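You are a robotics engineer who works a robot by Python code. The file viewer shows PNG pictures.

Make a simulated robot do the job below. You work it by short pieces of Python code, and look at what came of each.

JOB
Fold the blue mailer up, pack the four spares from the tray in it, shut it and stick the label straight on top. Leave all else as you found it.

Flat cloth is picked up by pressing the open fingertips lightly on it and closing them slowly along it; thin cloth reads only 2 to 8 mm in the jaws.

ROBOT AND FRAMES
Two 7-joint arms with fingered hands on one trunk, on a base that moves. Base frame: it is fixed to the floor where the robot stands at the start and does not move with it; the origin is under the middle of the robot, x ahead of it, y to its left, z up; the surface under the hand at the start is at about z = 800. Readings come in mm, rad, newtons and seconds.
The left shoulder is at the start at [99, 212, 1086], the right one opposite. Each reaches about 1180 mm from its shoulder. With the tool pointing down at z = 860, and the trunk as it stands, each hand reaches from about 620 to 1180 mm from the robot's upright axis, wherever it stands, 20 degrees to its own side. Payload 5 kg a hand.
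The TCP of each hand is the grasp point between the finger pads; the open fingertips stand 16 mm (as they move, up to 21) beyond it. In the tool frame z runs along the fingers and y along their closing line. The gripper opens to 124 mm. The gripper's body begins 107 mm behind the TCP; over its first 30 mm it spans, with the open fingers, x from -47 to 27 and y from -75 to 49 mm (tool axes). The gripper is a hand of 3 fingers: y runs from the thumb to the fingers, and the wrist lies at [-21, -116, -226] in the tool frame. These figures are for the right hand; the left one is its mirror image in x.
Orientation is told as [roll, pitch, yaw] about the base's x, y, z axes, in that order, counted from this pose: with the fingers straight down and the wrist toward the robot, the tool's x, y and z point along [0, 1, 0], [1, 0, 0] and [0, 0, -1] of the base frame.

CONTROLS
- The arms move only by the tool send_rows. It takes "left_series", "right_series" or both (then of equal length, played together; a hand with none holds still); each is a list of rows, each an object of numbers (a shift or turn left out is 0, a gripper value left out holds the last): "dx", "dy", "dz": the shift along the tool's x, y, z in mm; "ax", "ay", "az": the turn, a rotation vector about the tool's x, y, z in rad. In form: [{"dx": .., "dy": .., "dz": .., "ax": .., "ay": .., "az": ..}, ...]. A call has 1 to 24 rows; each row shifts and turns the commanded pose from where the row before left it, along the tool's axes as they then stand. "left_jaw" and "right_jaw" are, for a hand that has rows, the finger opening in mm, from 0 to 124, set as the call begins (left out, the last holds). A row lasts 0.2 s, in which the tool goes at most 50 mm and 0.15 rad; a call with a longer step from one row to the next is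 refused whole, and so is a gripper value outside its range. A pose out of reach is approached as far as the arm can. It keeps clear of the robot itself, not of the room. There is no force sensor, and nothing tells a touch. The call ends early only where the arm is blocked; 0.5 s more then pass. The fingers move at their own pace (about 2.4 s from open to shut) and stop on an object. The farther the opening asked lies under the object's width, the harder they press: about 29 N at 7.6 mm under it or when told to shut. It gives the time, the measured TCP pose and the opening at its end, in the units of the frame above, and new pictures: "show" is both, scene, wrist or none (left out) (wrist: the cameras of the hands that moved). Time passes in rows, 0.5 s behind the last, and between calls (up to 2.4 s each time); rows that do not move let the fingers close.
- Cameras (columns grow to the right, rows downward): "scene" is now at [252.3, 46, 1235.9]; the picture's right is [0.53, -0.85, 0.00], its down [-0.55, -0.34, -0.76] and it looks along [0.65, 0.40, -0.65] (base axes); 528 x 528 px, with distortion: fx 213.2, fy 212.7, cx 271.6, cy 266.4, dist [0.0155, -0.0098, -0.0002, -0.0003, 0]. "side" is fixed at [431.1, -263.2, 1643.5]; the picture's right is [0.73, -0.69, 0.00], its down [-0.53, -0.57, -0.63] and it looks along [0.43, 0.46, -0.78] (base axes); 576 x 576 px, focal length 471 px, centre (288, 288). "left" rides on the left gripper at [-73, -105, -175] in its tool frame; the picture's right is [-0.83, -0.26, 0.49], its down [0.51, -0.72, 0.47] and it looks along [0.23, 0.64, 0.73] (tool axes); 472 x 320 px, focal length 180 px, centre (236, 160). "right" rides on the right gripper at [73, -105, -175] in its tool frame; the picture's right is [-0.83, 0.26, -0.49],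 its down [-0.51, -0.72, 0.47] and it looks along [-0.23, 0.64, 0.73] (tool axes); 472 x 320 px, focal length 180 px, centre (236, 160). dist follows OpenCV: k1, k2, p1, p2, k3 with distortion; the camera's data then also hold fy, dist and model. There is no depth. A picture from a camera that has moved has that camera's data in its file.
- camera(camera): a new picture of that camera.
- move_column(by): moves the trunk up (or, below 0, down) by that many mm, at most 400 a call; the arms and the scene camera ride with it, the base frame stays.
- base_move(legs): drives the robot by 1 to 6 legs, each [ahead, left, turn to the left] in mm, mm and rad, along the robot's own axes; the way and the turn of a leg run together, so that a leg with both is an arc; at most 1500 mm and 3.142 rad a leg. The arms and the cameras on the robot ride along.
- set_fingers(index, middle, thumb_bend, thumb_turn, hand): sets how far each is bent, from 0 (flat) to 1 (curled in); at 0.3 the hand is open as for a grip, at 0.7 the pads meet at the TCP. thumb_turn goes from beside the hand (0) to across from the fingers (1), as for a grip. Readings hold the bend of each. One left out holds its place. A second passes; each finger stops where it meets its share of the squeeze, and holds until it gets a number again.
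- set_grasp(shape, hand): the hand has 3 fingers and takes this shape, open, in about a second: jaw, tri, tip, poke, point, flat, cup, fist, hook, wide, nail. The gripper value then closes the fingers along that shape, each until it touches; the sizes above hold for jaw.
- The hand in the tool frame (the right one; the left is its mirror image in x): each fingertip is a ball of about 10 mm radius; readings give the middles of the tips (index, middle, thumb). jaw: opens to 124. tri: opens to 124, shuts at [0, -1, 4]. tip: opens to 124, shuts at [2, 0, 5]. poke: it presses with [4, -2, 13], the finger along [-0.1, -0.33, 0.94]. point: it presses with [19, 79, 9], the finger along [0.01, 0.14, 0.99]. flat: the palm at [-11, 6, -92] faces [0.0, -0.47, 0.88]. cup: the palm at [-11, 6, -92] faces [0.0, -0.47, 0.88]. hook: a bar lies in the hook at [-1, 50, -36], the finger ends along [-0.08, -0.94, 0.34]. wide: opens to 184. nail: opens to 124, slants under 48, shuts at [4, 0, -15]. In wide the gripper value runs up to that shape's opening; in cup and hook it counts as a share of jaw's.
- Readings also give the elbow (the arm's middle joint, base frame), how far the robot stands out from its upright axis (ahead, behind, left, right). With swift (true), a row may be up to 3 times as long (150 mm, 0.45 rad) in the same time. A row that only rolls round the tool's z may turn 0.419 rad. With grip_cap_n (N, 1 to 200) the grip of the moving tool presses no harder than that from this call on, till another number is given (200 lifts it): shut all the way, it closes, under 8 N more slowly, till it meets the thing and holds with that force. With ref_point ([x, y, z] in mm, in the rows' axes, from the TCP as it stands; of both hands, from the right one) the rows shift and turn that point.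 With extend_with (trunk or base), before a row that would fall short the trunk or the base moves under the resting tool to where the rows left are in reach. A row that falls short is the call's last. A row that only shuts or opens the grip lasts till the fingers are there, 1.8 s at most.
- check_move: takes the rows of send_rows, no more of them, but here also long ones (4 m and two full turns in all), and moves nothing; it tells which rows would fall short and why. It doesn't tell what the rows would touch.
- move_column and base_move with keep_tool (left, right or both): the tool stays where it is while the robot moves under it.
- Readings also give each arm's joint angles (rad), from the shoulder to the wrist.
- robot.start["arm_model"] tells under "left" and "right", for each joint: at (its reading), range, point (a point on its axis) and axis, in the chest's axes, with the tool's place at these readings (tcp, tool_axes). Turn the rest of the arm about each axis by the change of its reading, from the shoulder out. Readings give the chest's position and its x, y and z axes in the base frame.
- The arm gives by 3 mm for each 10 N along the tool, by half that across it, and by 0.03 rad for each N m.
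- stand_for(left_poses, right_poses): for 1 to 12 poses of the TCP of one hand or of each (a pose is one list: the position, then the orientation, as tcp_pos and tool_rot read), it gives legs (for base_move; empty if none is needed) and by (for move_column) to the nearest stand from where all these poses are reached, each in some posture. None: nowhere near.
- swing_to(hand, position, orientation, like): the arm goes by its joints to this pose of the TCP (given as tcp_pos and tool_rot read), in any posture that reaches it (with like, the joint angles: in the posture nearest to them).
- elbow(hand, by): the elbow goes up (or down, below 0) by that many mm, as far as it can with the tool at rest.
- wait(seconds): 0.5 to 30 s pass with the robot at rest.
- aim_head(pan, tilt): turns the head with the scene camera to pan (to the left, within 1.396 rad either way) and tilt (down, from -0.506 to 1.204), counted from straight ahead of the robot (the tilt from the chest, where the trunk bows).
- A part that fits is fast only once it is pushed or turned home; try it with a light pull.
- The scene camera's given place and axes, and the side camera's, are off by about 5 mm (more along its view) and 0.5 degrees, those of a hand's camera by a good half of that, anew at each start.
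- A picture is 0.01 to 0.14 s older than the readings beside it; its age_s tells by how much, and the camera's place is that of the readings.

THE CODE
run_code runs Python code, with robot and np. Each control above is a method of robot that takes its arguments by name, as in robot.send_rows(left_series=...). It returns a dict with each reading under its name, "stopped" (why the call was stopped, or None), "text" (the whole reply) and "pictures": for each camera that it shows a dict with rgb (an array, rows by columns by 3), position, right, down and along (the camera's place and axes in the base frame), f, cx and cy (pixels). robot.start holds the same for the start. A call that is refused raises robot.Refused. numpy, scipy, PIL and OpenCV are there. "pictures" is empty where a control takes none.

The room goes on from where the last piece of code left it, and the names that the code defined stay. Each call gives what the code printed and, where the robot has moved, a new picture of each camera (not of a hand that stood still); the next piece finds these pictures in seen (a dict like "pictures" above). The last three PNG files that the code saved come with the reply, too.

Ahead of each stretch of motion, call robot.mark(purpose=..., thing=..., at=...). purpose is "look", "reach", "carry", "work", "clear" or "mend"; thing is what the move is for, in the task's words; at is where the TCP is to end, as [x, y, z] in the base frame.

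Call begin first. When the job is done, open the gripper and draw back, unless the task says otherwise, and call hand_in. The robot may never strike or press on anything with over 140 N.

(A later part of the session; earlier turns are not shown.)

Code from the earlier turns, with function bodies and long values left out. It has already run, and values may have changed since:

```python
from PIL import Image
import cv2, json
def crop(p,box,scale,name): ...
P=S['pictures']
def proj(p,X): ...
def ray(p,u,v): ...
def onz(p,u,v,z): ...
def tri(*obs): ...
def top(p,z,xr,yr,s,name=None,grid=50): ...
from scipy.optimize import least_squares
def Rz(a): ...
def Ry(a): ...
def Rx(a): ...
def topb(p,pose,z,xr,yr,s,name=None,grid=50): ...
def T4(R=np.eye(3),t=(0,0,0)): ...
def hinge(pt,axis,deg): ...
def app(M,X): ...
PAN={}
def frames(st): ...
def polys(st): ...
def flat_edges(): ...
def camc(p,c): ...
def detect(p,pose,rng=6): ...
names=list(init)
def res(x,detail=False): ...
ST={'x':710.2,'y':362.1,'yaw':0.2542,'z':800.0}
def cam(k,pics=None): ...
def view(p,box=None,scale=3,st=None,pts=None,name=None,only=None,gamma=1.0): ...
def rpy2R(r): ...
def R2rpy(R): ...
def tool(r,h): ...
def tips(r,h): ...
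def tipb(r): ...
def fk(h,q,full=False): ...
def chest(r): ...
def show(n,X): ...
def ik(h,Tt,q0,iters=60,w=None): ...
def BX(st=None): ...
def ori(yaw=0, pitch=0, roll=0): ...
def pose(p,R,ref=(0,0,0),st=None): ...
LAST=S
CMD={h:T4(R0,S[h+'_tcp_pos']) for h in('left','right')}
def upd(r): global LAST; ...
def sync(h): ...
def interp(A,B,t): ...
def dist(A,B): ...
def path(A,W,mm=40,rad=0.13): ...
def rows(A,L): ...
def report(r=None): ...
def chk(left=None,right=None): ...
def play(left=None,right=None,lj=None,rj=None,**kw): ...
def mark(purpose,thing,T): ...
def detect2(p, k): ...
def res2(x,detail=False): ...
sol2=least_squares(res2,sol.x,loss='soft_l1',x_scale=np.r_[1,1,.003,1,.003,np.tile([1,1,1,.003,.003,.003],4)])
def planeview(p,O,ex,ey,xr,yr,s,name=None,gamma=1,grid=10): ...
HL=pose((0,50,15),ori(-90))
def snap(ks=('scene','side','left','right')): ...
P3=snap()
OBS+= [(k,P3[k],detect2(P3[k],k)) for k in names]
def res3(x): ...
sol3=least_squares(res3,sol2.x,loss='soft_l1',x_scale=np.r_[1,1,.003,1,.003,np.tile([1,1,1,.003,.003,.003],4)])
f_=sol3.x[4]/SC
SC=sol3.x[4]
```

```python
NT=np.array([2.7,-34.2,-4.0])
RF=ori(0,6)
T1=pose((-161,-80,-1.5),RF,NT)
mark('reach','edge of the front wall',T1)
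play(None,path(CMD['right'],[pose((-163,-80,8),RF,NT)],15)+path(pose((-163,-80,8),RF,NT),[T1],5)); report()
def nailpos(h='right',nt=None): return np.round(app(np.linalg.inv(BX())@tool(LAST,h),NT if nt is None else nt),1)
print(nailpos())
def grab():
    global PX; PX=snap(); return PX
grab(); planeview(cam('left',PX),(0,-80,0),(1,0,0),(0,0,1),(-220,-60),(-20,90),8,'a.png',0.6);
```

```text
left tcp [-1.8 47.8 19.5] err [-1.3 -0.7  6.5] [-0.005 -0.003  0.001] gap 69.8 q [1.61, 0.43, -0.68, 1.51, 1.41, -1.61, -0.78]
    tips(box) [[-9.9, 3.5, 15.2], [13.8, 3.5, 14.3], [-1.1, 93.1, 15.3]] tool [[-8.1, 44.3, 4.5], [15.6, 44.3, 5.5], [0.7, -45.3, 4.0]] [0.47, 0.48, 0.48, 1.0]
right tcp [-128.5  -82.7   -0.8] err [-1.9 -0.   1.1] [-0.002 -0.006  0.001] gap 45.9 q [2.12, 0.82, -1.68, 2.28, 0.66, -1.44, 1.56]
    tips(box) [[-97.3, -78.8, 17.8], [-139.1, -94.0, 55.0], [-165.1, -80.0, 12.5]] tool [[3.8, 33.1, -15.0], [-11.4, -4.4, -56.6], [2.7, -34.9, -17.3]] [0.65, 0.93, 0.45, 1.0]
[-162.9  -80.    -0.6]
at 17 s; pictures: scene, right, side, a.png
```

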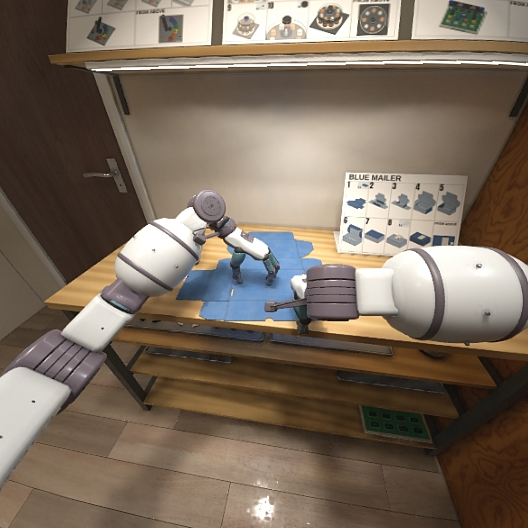

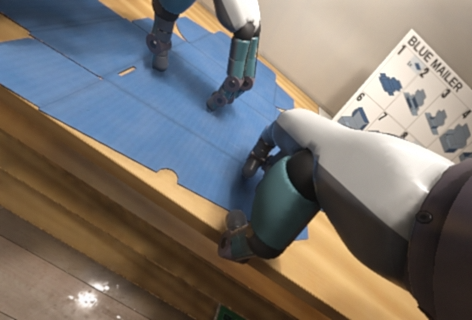

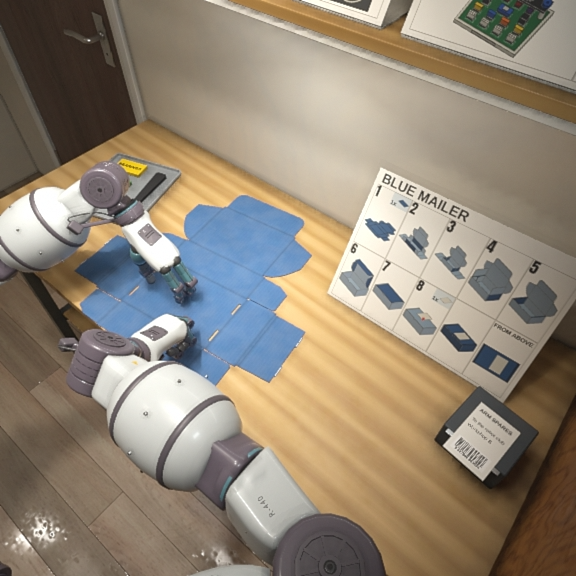

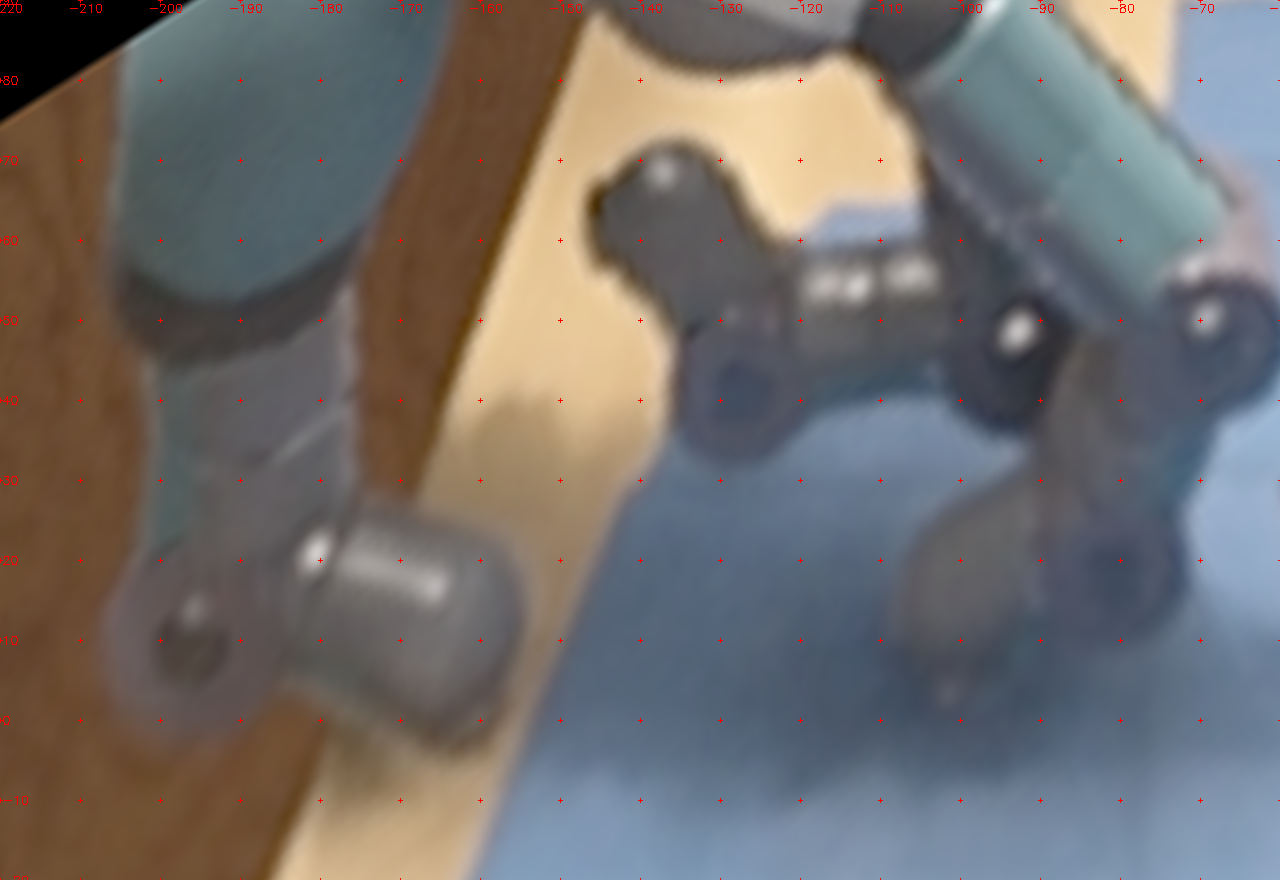

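```python
T2=pose((-149,-80,-3),RF,NT)
mark('work','front wall, nail under its edge',T2)
play(None,path(CMD['right'],[pose((-159,-80,-3),RF,NT),T2],4)); report(); print(nailpos())
grab(); planeview(cam('left',PX),(0,-80,0),(1,0,0),(0,0,1),(-220,-60),(-20,90),8,'a.png',0.6);
view(cam('right',PX),None,3,ST,None,'b.png');
```

```text
left tcp [-1.5 48.  19.4] err [-1.  -0.4  6.4] [ 0.001 -0.007  0.006] gap 71.0 q [1.61, 0.43, -0.69, 1.51, 1.41, -1.6, -0.78]
    tips(box) [[-9.1, 2.5, 14.6], [14.4, 3.8, 14.0], [-1.2, 94.8, 15.0]] tool [[-7.9, 45.5, 4.7], [15.6, 44.3, 5.5], [0.5, -46.8, 4.5]] [0.47, 0.48, 0.46, 1.0]
right tcp [-117.5  -83.4   -1.6] err [-2.9 -0.7  1.8] [-0.001  0.006  0.005] gap 47.3 q [2.12, 0.82, -1.67, 2.25, 0.68, -1.42, 1.53]
    tips(box) [[-86.1, -79.4, 16.6], [-127.4, -94.8, 54.3], [-153.5, -80.2, 10.6]] tool [[3.8, 33.1, -15.0], [-11.4, -4.4, -56.6], [3.4, -34.6, -15.7]] [0.65, 0.93, 0.45, 1.0]
[-151.9  -80.9   -1. ]
at 18 s; pictures: scene, right, side, a.png, b.png
```

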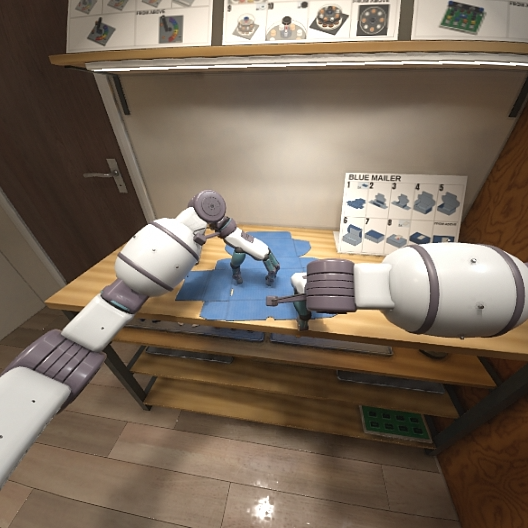

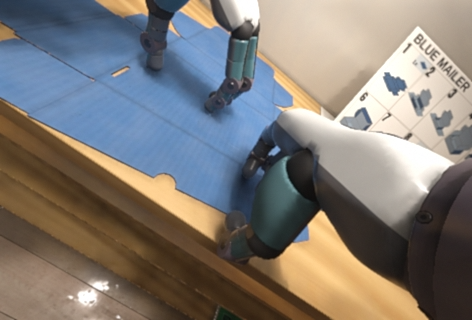

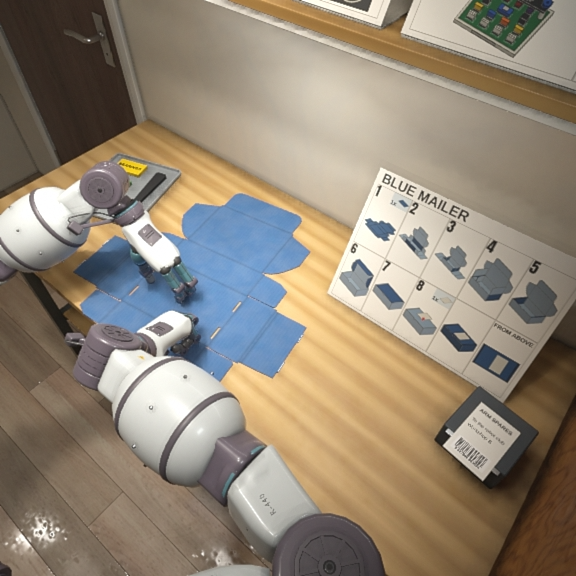

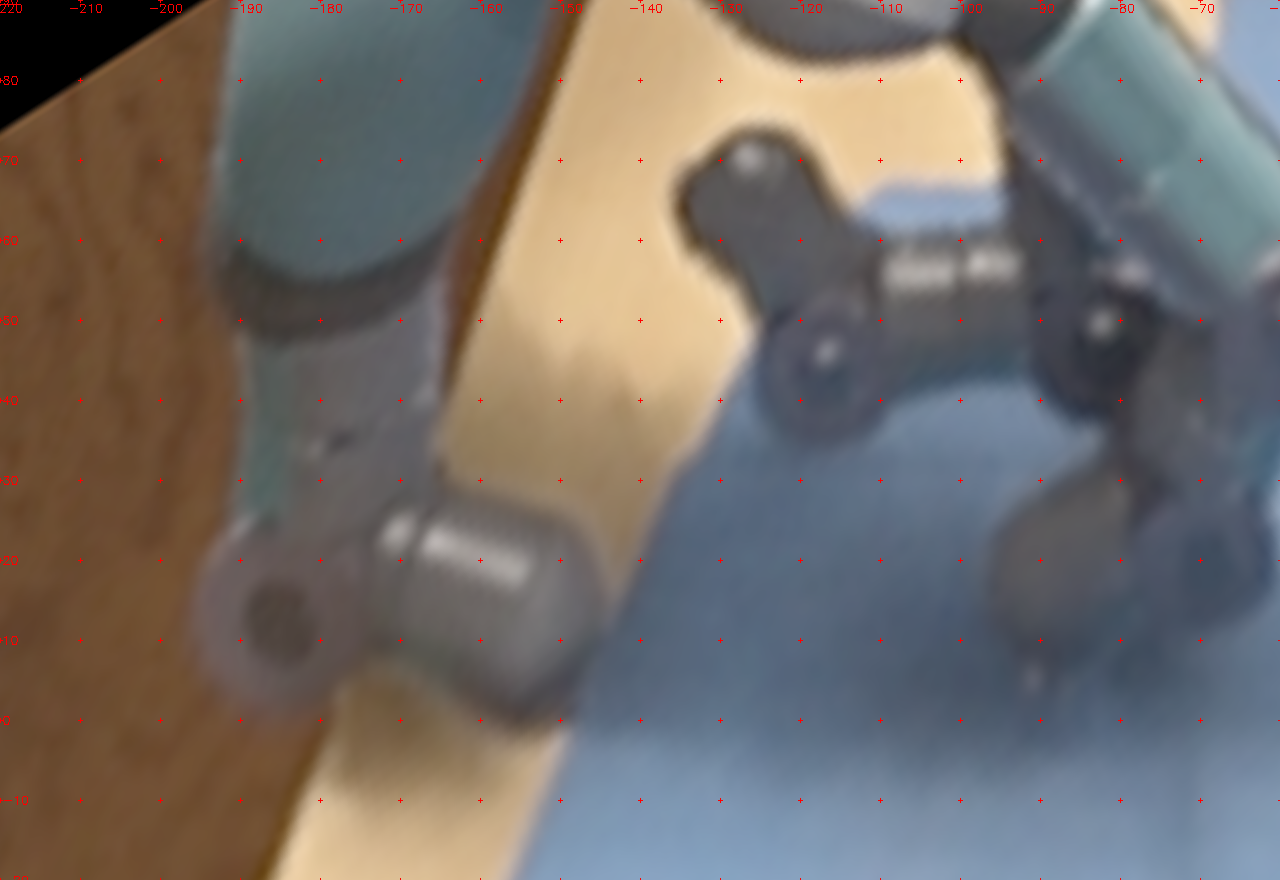

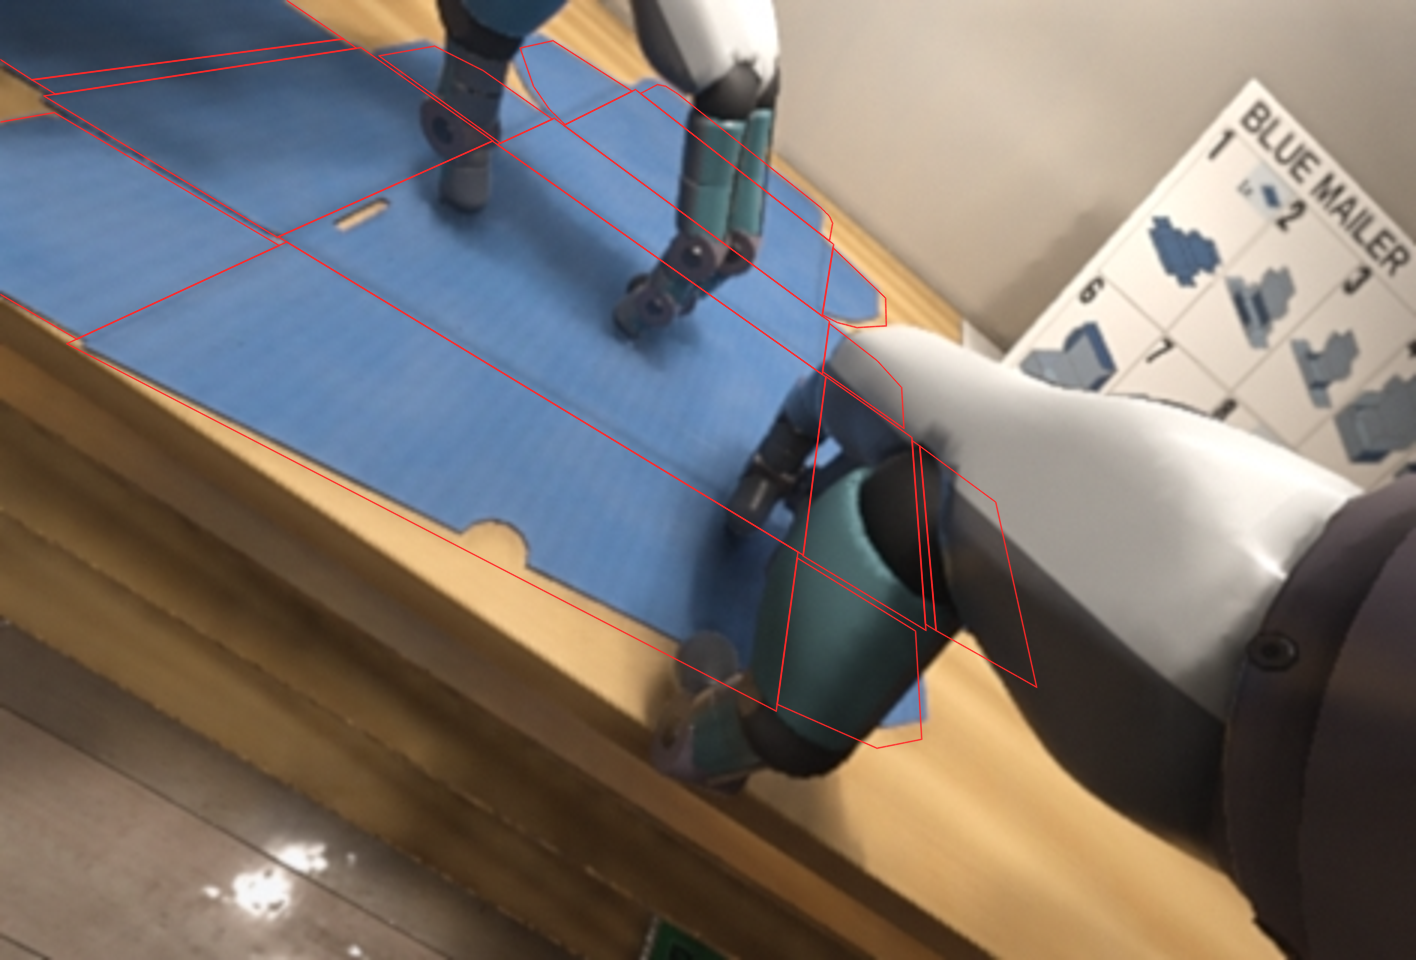

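```python
def fitflat(PP,iters=2,ks=None):
    for it in range(iters):
        ob=[(k,cam(k,PP),detect2(PP[k],k)) for k in (ks or PP)]
        def rs(x):
            Mi=np.linalg.inv(T4(Rz(x[2]),(x[0],x[1],802.5)))
            return np.array([(app(Mi,onz(q,uv[0],uv[1],802.5))-cc*SC)@n for k,q,D in ob for cc,n,uv,kind,o in D])
        s=least_squares(rs,[ST['x'],ST['y'],ST['yaw']],loss='soft_l1',x_scale=[1,1,.003])
        ST.update(x=s.x[0],y=s.x[1],yaw=s.x[2])
    print(np.round(s.x,4),len(s.fun),np.round(np.std(s.fun),2))
ST['z']=802.0
ST['yaw']+=0.022; ST['x']+=2
fitflat(PX,3); print(nailpos())
c0=app(np.linalg.inv(BX())@CMD['right'],NT); print(c0)
RF2=(np.linalg.inv(BX())@CMD['right'])[:3,:3]
XF=-76.5; r0=XF-c0[0]
def arcF(th,r,y=c0[1],R=RF2): 
    t=np.radians(th); return pose((XF-r*np.cos(t),y,r*np.sin(t)),R,NT)
W=[arcF(t,r0-1) for t in(0,4,9,15,22)]
mark('work','front wall, folded up',arcF(105,r0))
play(None,W); report(); print(nailpos(),r0)
grab(); view(cam('left',PX),None,3,ST,None,'a.png'); view(cam('right',PX),None,3,ST,None,'b.png');
```

```text
[7.122412e+02 3.655069e+02 2.824000e-01] 110 0.76
[-157.9  -78.1   -1. ]
[-154.96920064  -77.33044275   -3.        ]
left tcp [-5.8 47.4 18.5] err [-2.8  0.4  5.5] [-0.001 -0.004  0.007] gap 66.0 q [1.61, 0.43, -0.69, 1.51, 1.41, -1.61, -0.77]
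    tips(box) [[-14.7, 4.1, 13.2], [9.4, 4.7, 13.8], [-4.1, 90.2, 14.2]] tool [[-8.0, 43.5, 5.3], [16.1, 42.3, 4.8], [0.7, -42.9, 4.3]] [0.49, 0.49, 0.48, 1.0]
right tcp [-114.   -80.6   29.6] err [-0.   0.4  1. ] [-0.003  0.001  0.002] gap 45.8 q [2.17, 0.81, -1.64, 2.24, 0.74, -1.44, 1.51]
    tips(box) [[-82.6, -77.6, 47.9], [-124.6, -91.6, 85.5], [-149.4, -77.6, 42.8]] tool [[3.8, 33.1, -15.0], [-11.4, -4.4, -56.6], [2.1, -33.9, -16.8]] [0.65, 0.93, 0.46, 1.0]
[-148.4  -77.    30. ] 78.46920063601894
at 20 s; pictures: scene, right, left, side, a.png, b.png
```

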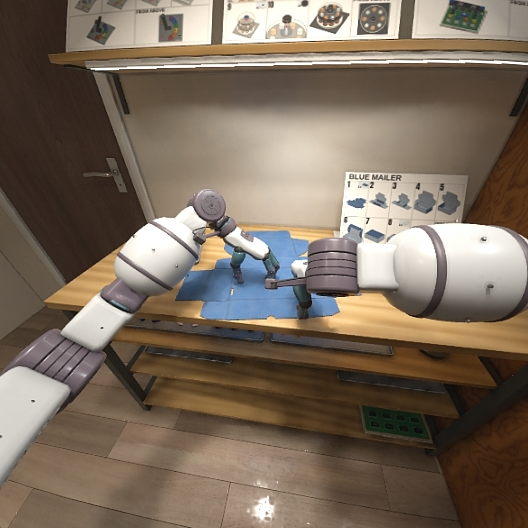

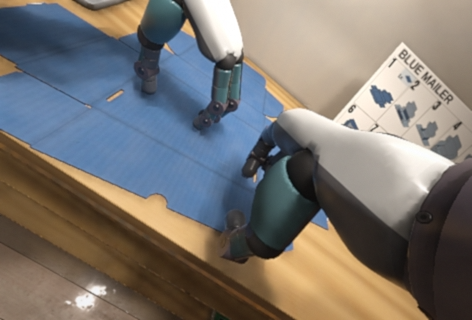

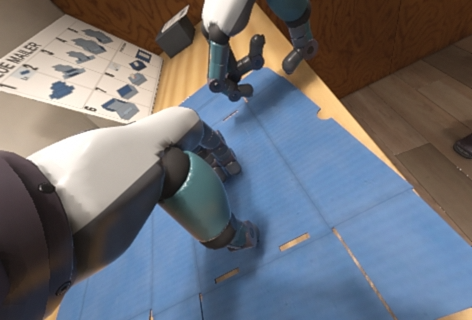

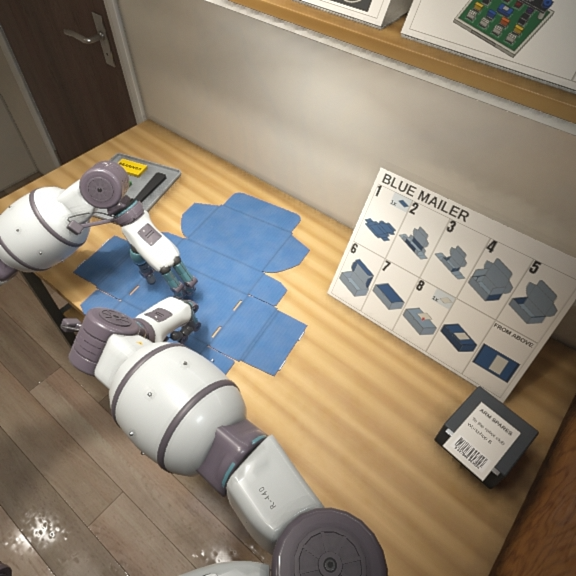

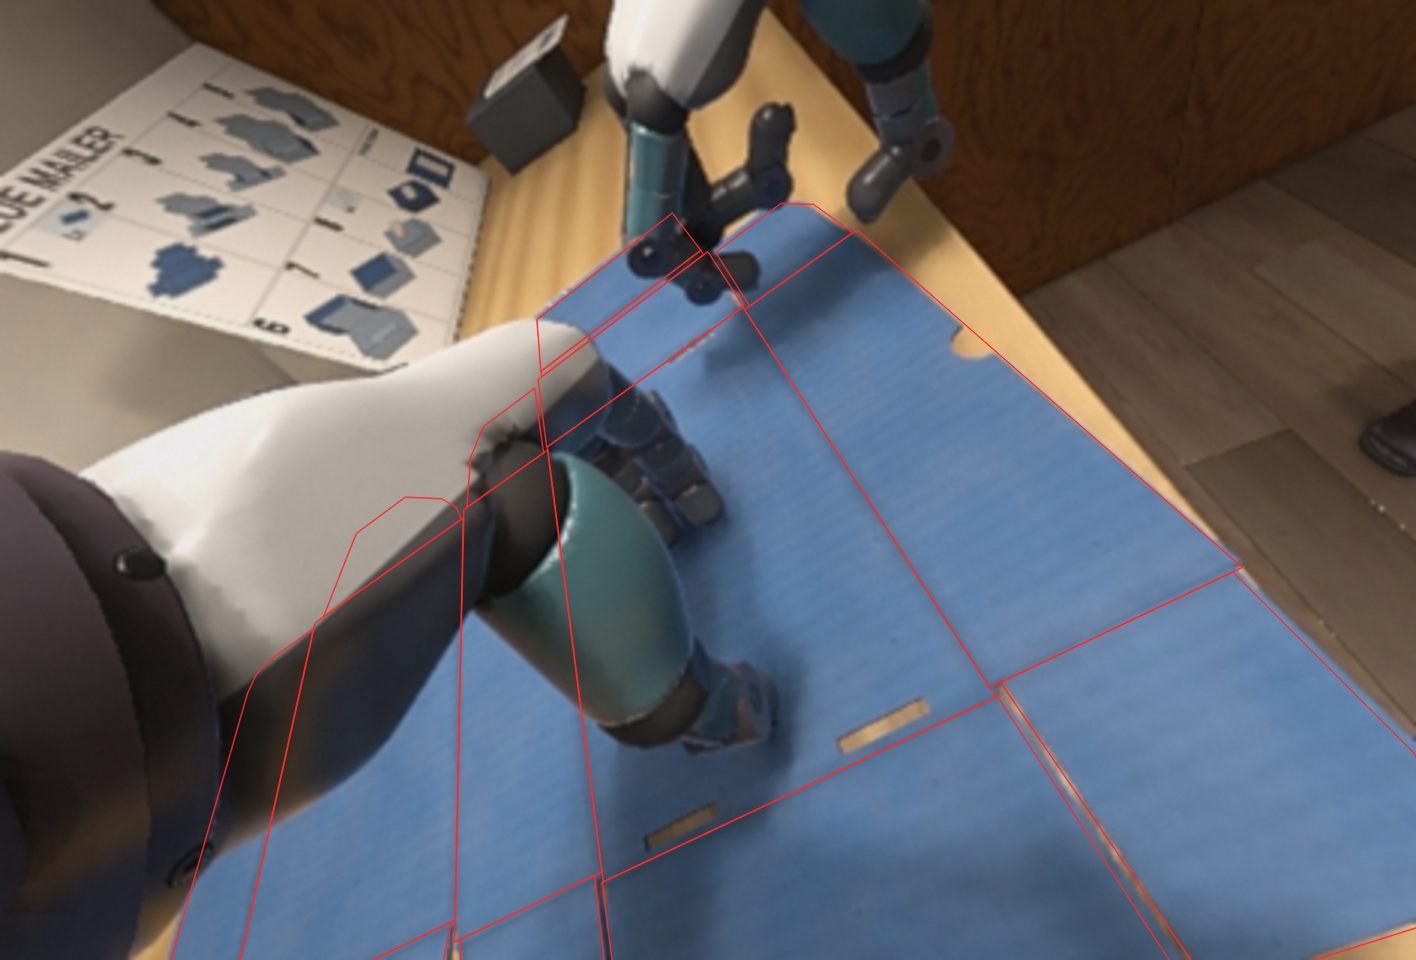

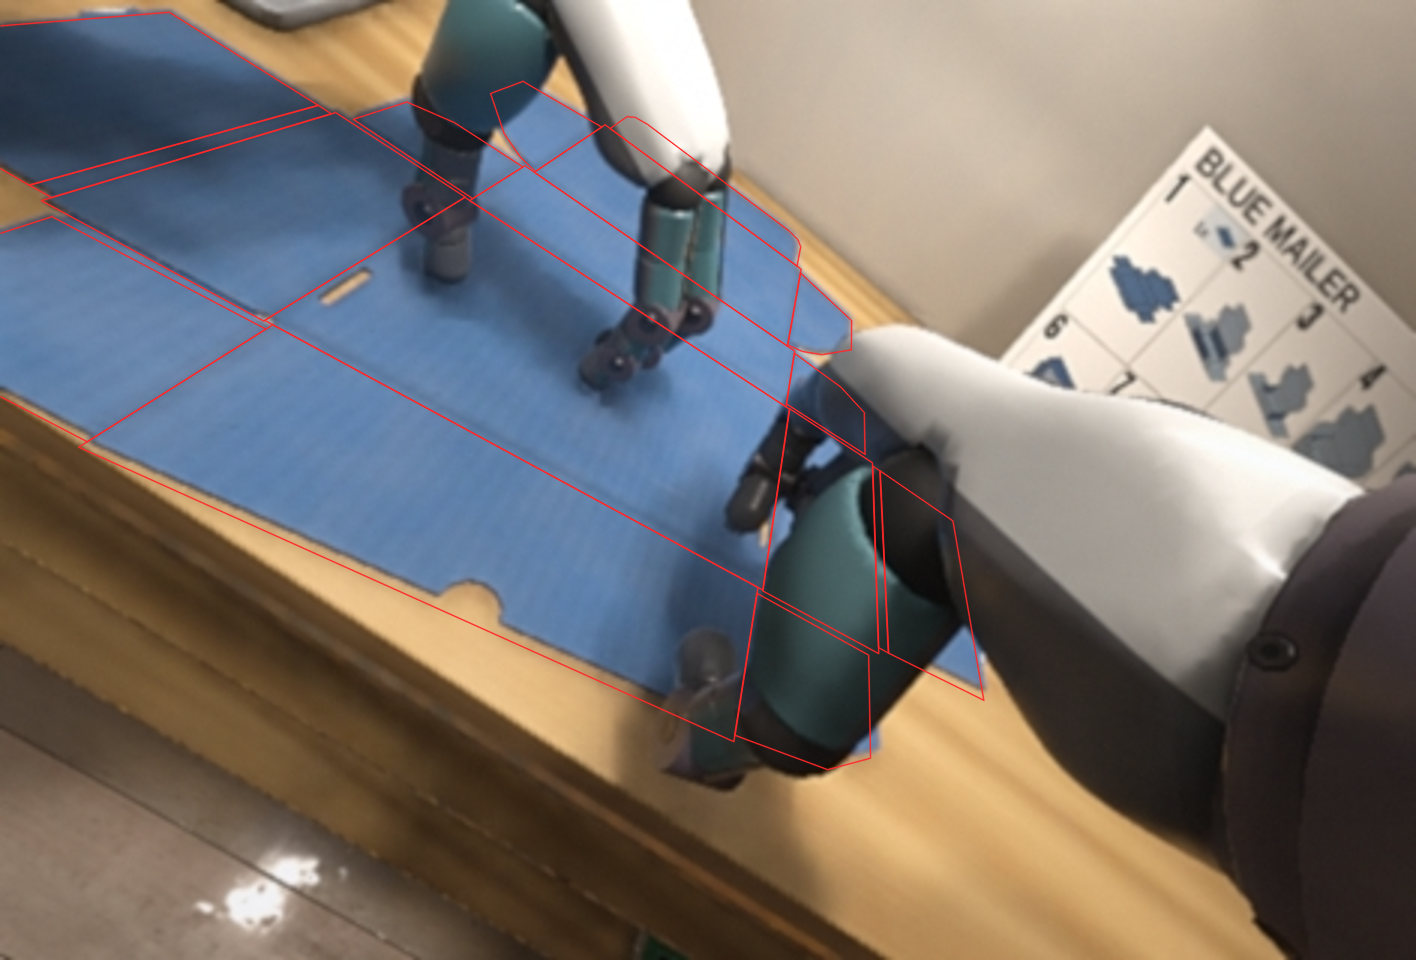

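```python
ST['yaw']+=0.015; ST['x']+=1.5; fitflat(PX,3)
# bench front edge from several pictures
E=[]
for p,uvs in((cam('side',P),[(5/2.5,100+358/2.5),(858/2.5,100+1075/2.5)]),(cam('scene',P),[(60+80/3,60+538/3),(60+1404/3,60+1000/3)]),(cam('left',PX),[(1030/3,297/3),(900/3,158/3),(1200/3,495/3)])):
    for u,v in uvs: E.append(onz(p,u,v,800)[:2])
E=np.array(E); co=np.polyfit(E[:,1],E[:,0],1); print(co,np.round(E[:,0]-np.polyval(co,E[:,1]),1),np.round(E))
TY=np.arctan(-co[0]); TB=T4(Rz(TY),(np.polyval(co,360),360,800)); print('bench yaw',TY,'blank in bench frame',app(np.linalg.inv(TB),(ST['x'],ST['y'],800)))
topb(cam('scene',PX),(TB[0,3],TB[1,3],TY),800,(-60,600),(-800,650),1,'a.png',100)
topb(cam('right',PX),(TB[0,3],TB[1,3],TY),800,(-60,150),(-150,300),3,'b.png',50);
```

```text
[7.143263e+02 3.663948e+02 2.943000e-01] 118 1.05
[-1.3179538e-01  5.9134433e+02] [ 1.9  2.4  6.   6.7 -6.8 -5.4 -4.8] [[ 485.  819.]
 [ 620. -200.]
 [ 469.  970.]
 [ 636. -285.]
 [ 544.  308.]
 [ 564.  165.]
 [ 532.  411.]]
bench yaw 0.13104013910901677 blank in bench frame [169.80269806 -15.9290643    0.        ]
at 20 s; pictures: a.png, b.png
```

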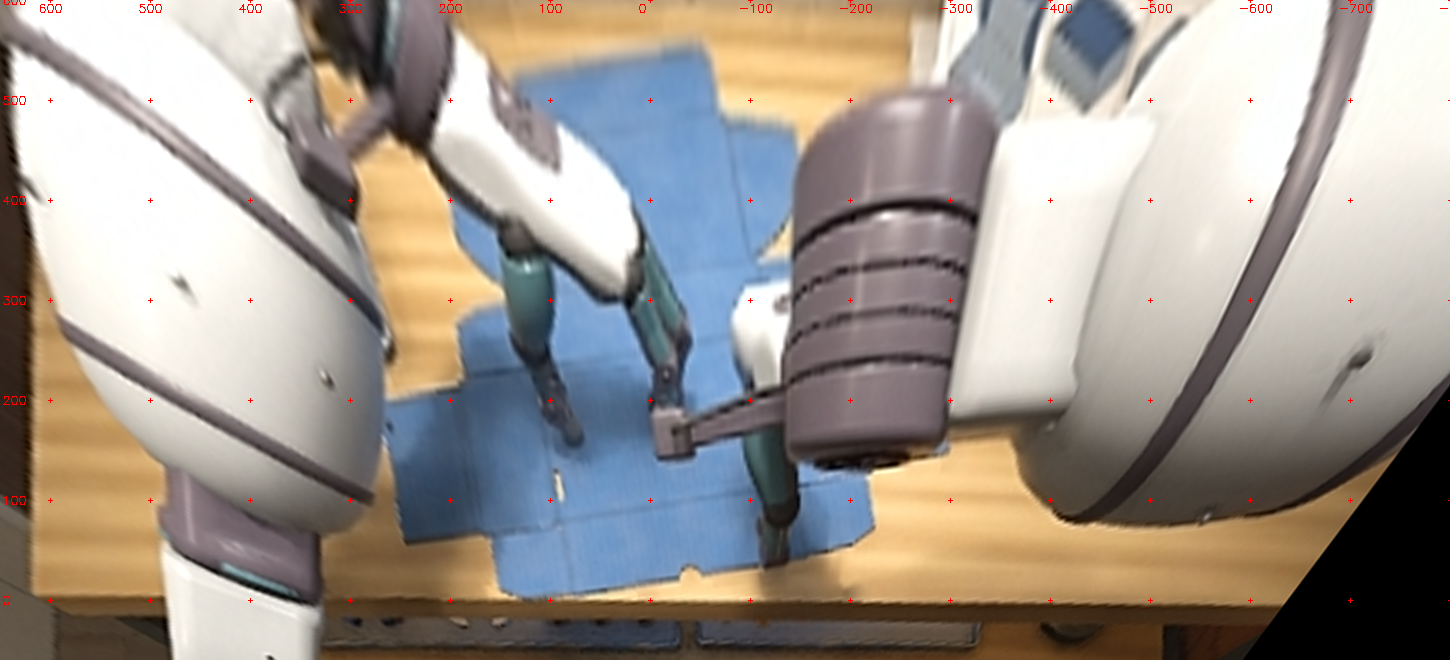

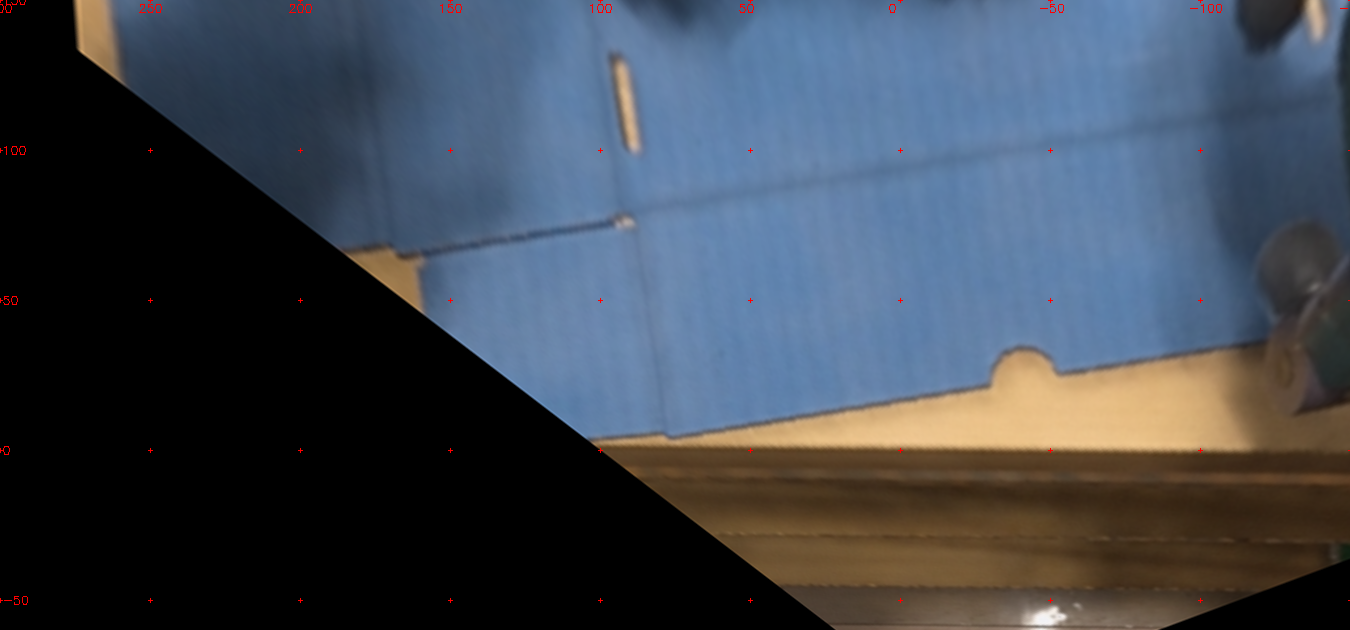

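```python
HL=pose((30,70,34),ori(-90))
mark('reach','floor of the blue mailer, to draw it to the edge',HL)
play(path(CMD['left'],[pose((2,50,32),ori(-90)),HL],20))
r=upd(robot.set_grasp(shape='wide',hand='left')); report()
```

```text
left tcp [28.8 71.  32.8] err [-1.2  1.  -1.2] [ 0.003 -0.    -0.001] gap 177.6 q [1.66, 0.42, -0.67, 1.4, 1.41, -1.62, -0.81]
    tips(box) [[20.3, -28.4, 50.1], [45.0, -26.1, 48.0], [31.0, 172.6, 50.7]] tool [[-8.4, 99.4, -17.6], [16.3, 97.0, -15.5], [2.0, -101.7, -17.6]] [0.16, 0.18, 0.0, 1.0]
right tcp [-115.3  -80.4   28.4] err [ 1.9 -0.5 -0.2] [-0.003  0.001  0.002] gap 45.8 q [2.17, 0.81, -1.64, 2.24, 0.74, -1.44, 1.51]
    tips(box) [[-83.8, -77.7, 46.7], [-126.0, -91.3, 84.3], [-150.7, -76.9, 41.6]] tool [[3.8, 33.1, -15.0], [-11.4, -4.4, -56.6], [2.1, -33.9, -16.8]] [0.65, 0.93, 0.46, 1.0]
at 22 s; pictures: scene, left, side
```

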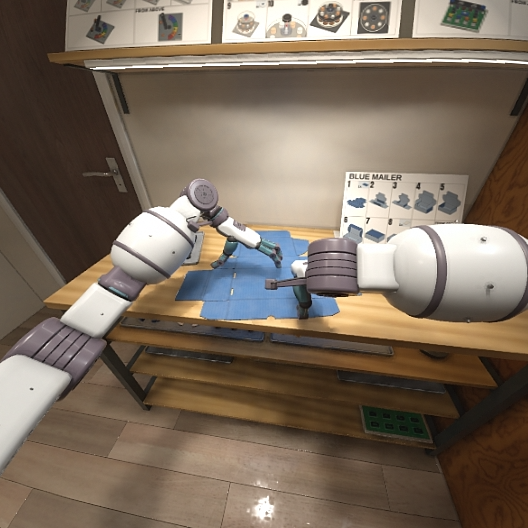

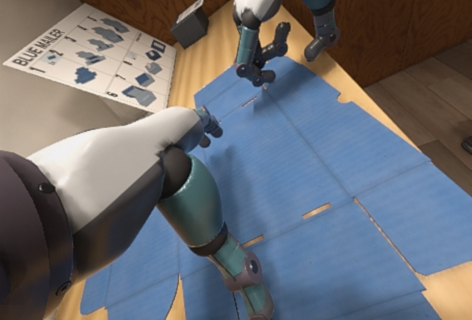

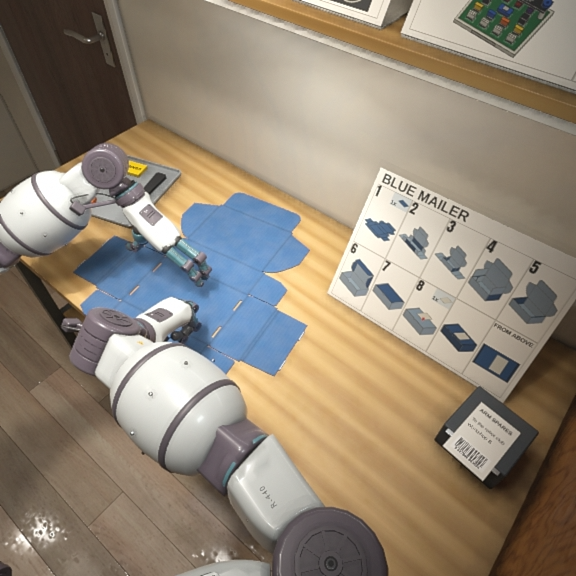

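```python
HL=pose((30,70,12),ori(-90))
play(path(CMD['left'],[HL],8),lj=158); print(LAST['left_fingertips'])
zt=np.mean([t[2] for t in LAST['left_fingertips']])
HL=pose((30,70,12+zt-6),ori(-90))
mark('work','blue mailer, pressed to draw it',HL)
play(path(CMD['left'],[HL],4)); report()
```

```text
[[-7.5, 87.9, -7.2], [15.6, 89.1, -6.2], [0.5, -88.8, -8.1]]
left tcp [30.5 67.6  5. ] err [ 0.5 -2.4  6.2] [-0.015 -0.007 -0.   ] gap 157.3 q [1.62, 0.43, -0.67, 1.4, 1.4, -1.58, -0.85]
    tips(box) [[22.9, -20.2, 13.5], [46.0, -21.6, 13.5], [30.4, 157.6, 11.1]] tool [[-7.5, 87.9, -7.2], [15.6, 89.3, -7.1], [-0.1, -89.9, -7.5]] [0.23, 0.22, 0.0, 1.0]
right tcp [-116.3  -79.4   28.4] err [ 0.8  0.5 -0.2] [-0.003  0.001  0.002] gap 45.8 q [2.17, 0.81, -1.64, 2.24, 0.74, -1.44, 1.51]
    tips(box) [[-84.9, -76.7, 46.7], [-127.0, -90.2, 84.3], [-151.7, -75.9, 41.6]] tool [[3.8, 33.1, -15.0], [-11.4, -4.4, -56.6], [2.1, -33.9, -16.8]] [0.65, 0.93, 0.46, 1.0]
at 25 s; pictures: scene, left, side
```

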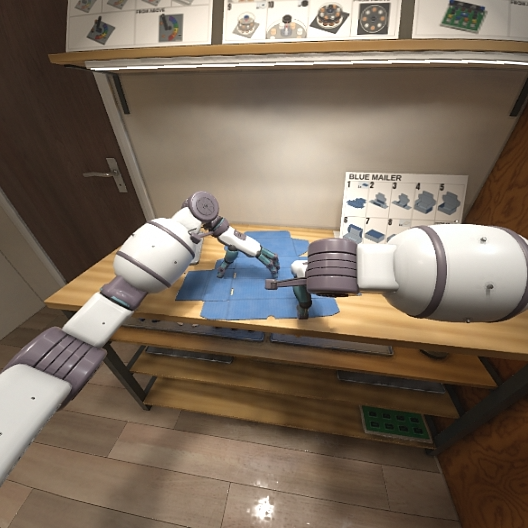

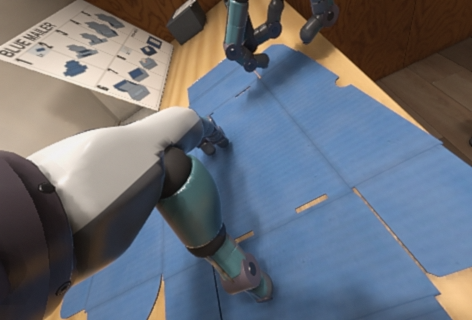

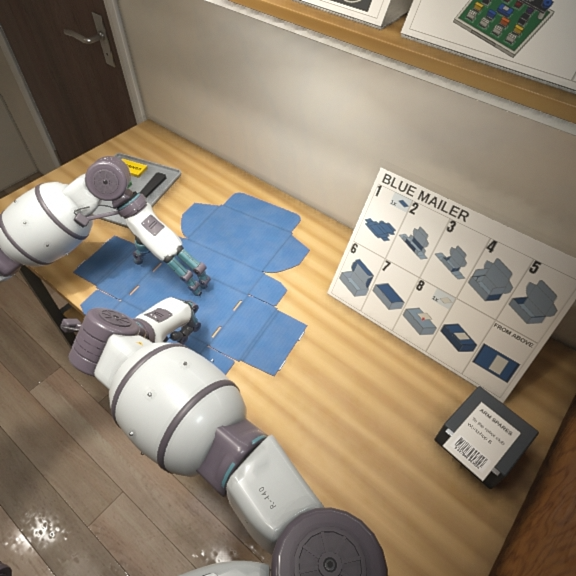

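```python
def robT(r=None):
    x,y,h=(r or LAST)['robot x, y, heading']; return T4(Rz(h),(x,y,0))
def legto(D):
    th=np.arctan2(D[1,0],D[0,0])
    V=np.eye(2) if abs(th)<1e-6 else np.array([[np.sin(th),-(1-np.cos(th))],[1-np.cos(th),np.sin(th)]])/th
    l=np.linalg.solve(V,D[:2,3]); return [float(l[0]),float(l[1]),float(th)]
TB=T4(Rz(0.129),TB[:3,3])
Bgoal=TB@T4(np.eye(3),(27,-45,0)); G=Bgoal@np.linalg.inv(BX())
r0_=robT(); lg=legto(np.linalg.inv(r0_)@G@r0_); print(lg)
mark('carry','blue mailer, drawn to the bench edge',G@CMD['left'])
r=upd(robot.base_move(legs=[lg]))
Ga=robT()@np.linalg.inv(r0_)
for h in CMD: CMD[h]=Ga@CMD[h]
Bn=Ga@BX(); ST.update(x=Bn[0,3],y=Bn[1,3],yaw=np.arctan2(Bn[1,0],Bn[0,0]))
print(r['robot x, y, heading'],ST,app(np.linalg.inv(TB),Bn[:3,3])); report()
grab(); view(cam('side',PX),(0,150,400,480),3.5,ST,None,'a.png'); view(cam('right',PX),None,3,ST,None,'b.png');
```

```text
[-144.9979015151196, 109.35912183484291, -0.16525706229379475]
[-223.6, 246.1, 0.093] {'x': np.float64(574.7297976489706), 'y': np.float64(325.77355637221115), 'yaw': np.float64(0.1322570622937948), 'z': 802.0} [ 2.61726476e+01 -3.79083380e+01 -1.13686838e-13]
left tcp [29.6 62.9  5.6] err [-0.4 -7.1  6.8] [-0.021 -0.01  -0.001] gap 157.2 q [1.62, 0.43, -0.66, 1.41, 1.4, -1.58, -0.85]
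    tips(box) [[21.9, -24.9, 14.6], [42.9, -24.6, 13.8], [28.4, 152.7, 11.4]] tool [[-7.5, 87.9, -7.2], [13.5, 87.6, -6.2], [-1.3, -89.7, -7.7]] [0.23, 0.23, 0.0, 1.0]
right tcp [-118.5  -85.1   28.5] err [-1.3 -5.2 -0.1] [-0.001 -0.    -0.002] gap 45.8 q [2.17, 0.81, -1.64, 2.24, 0.74, -1.44, 1.51]
    tips(box) [[-87.0, -82.6, 46.9], [-129.3, -96.0, 84.3], [-153.8, -81.5, 41.7]] tool [[3.8, 33.1, -15.0], [-11.4, -4.4, -56.6], [2.1, -33.9, -16.8]] [0.65, 0.93, 0.46, 1.0]
at 27 s; pictures: scene, right, left, side, a.png, b.png
```

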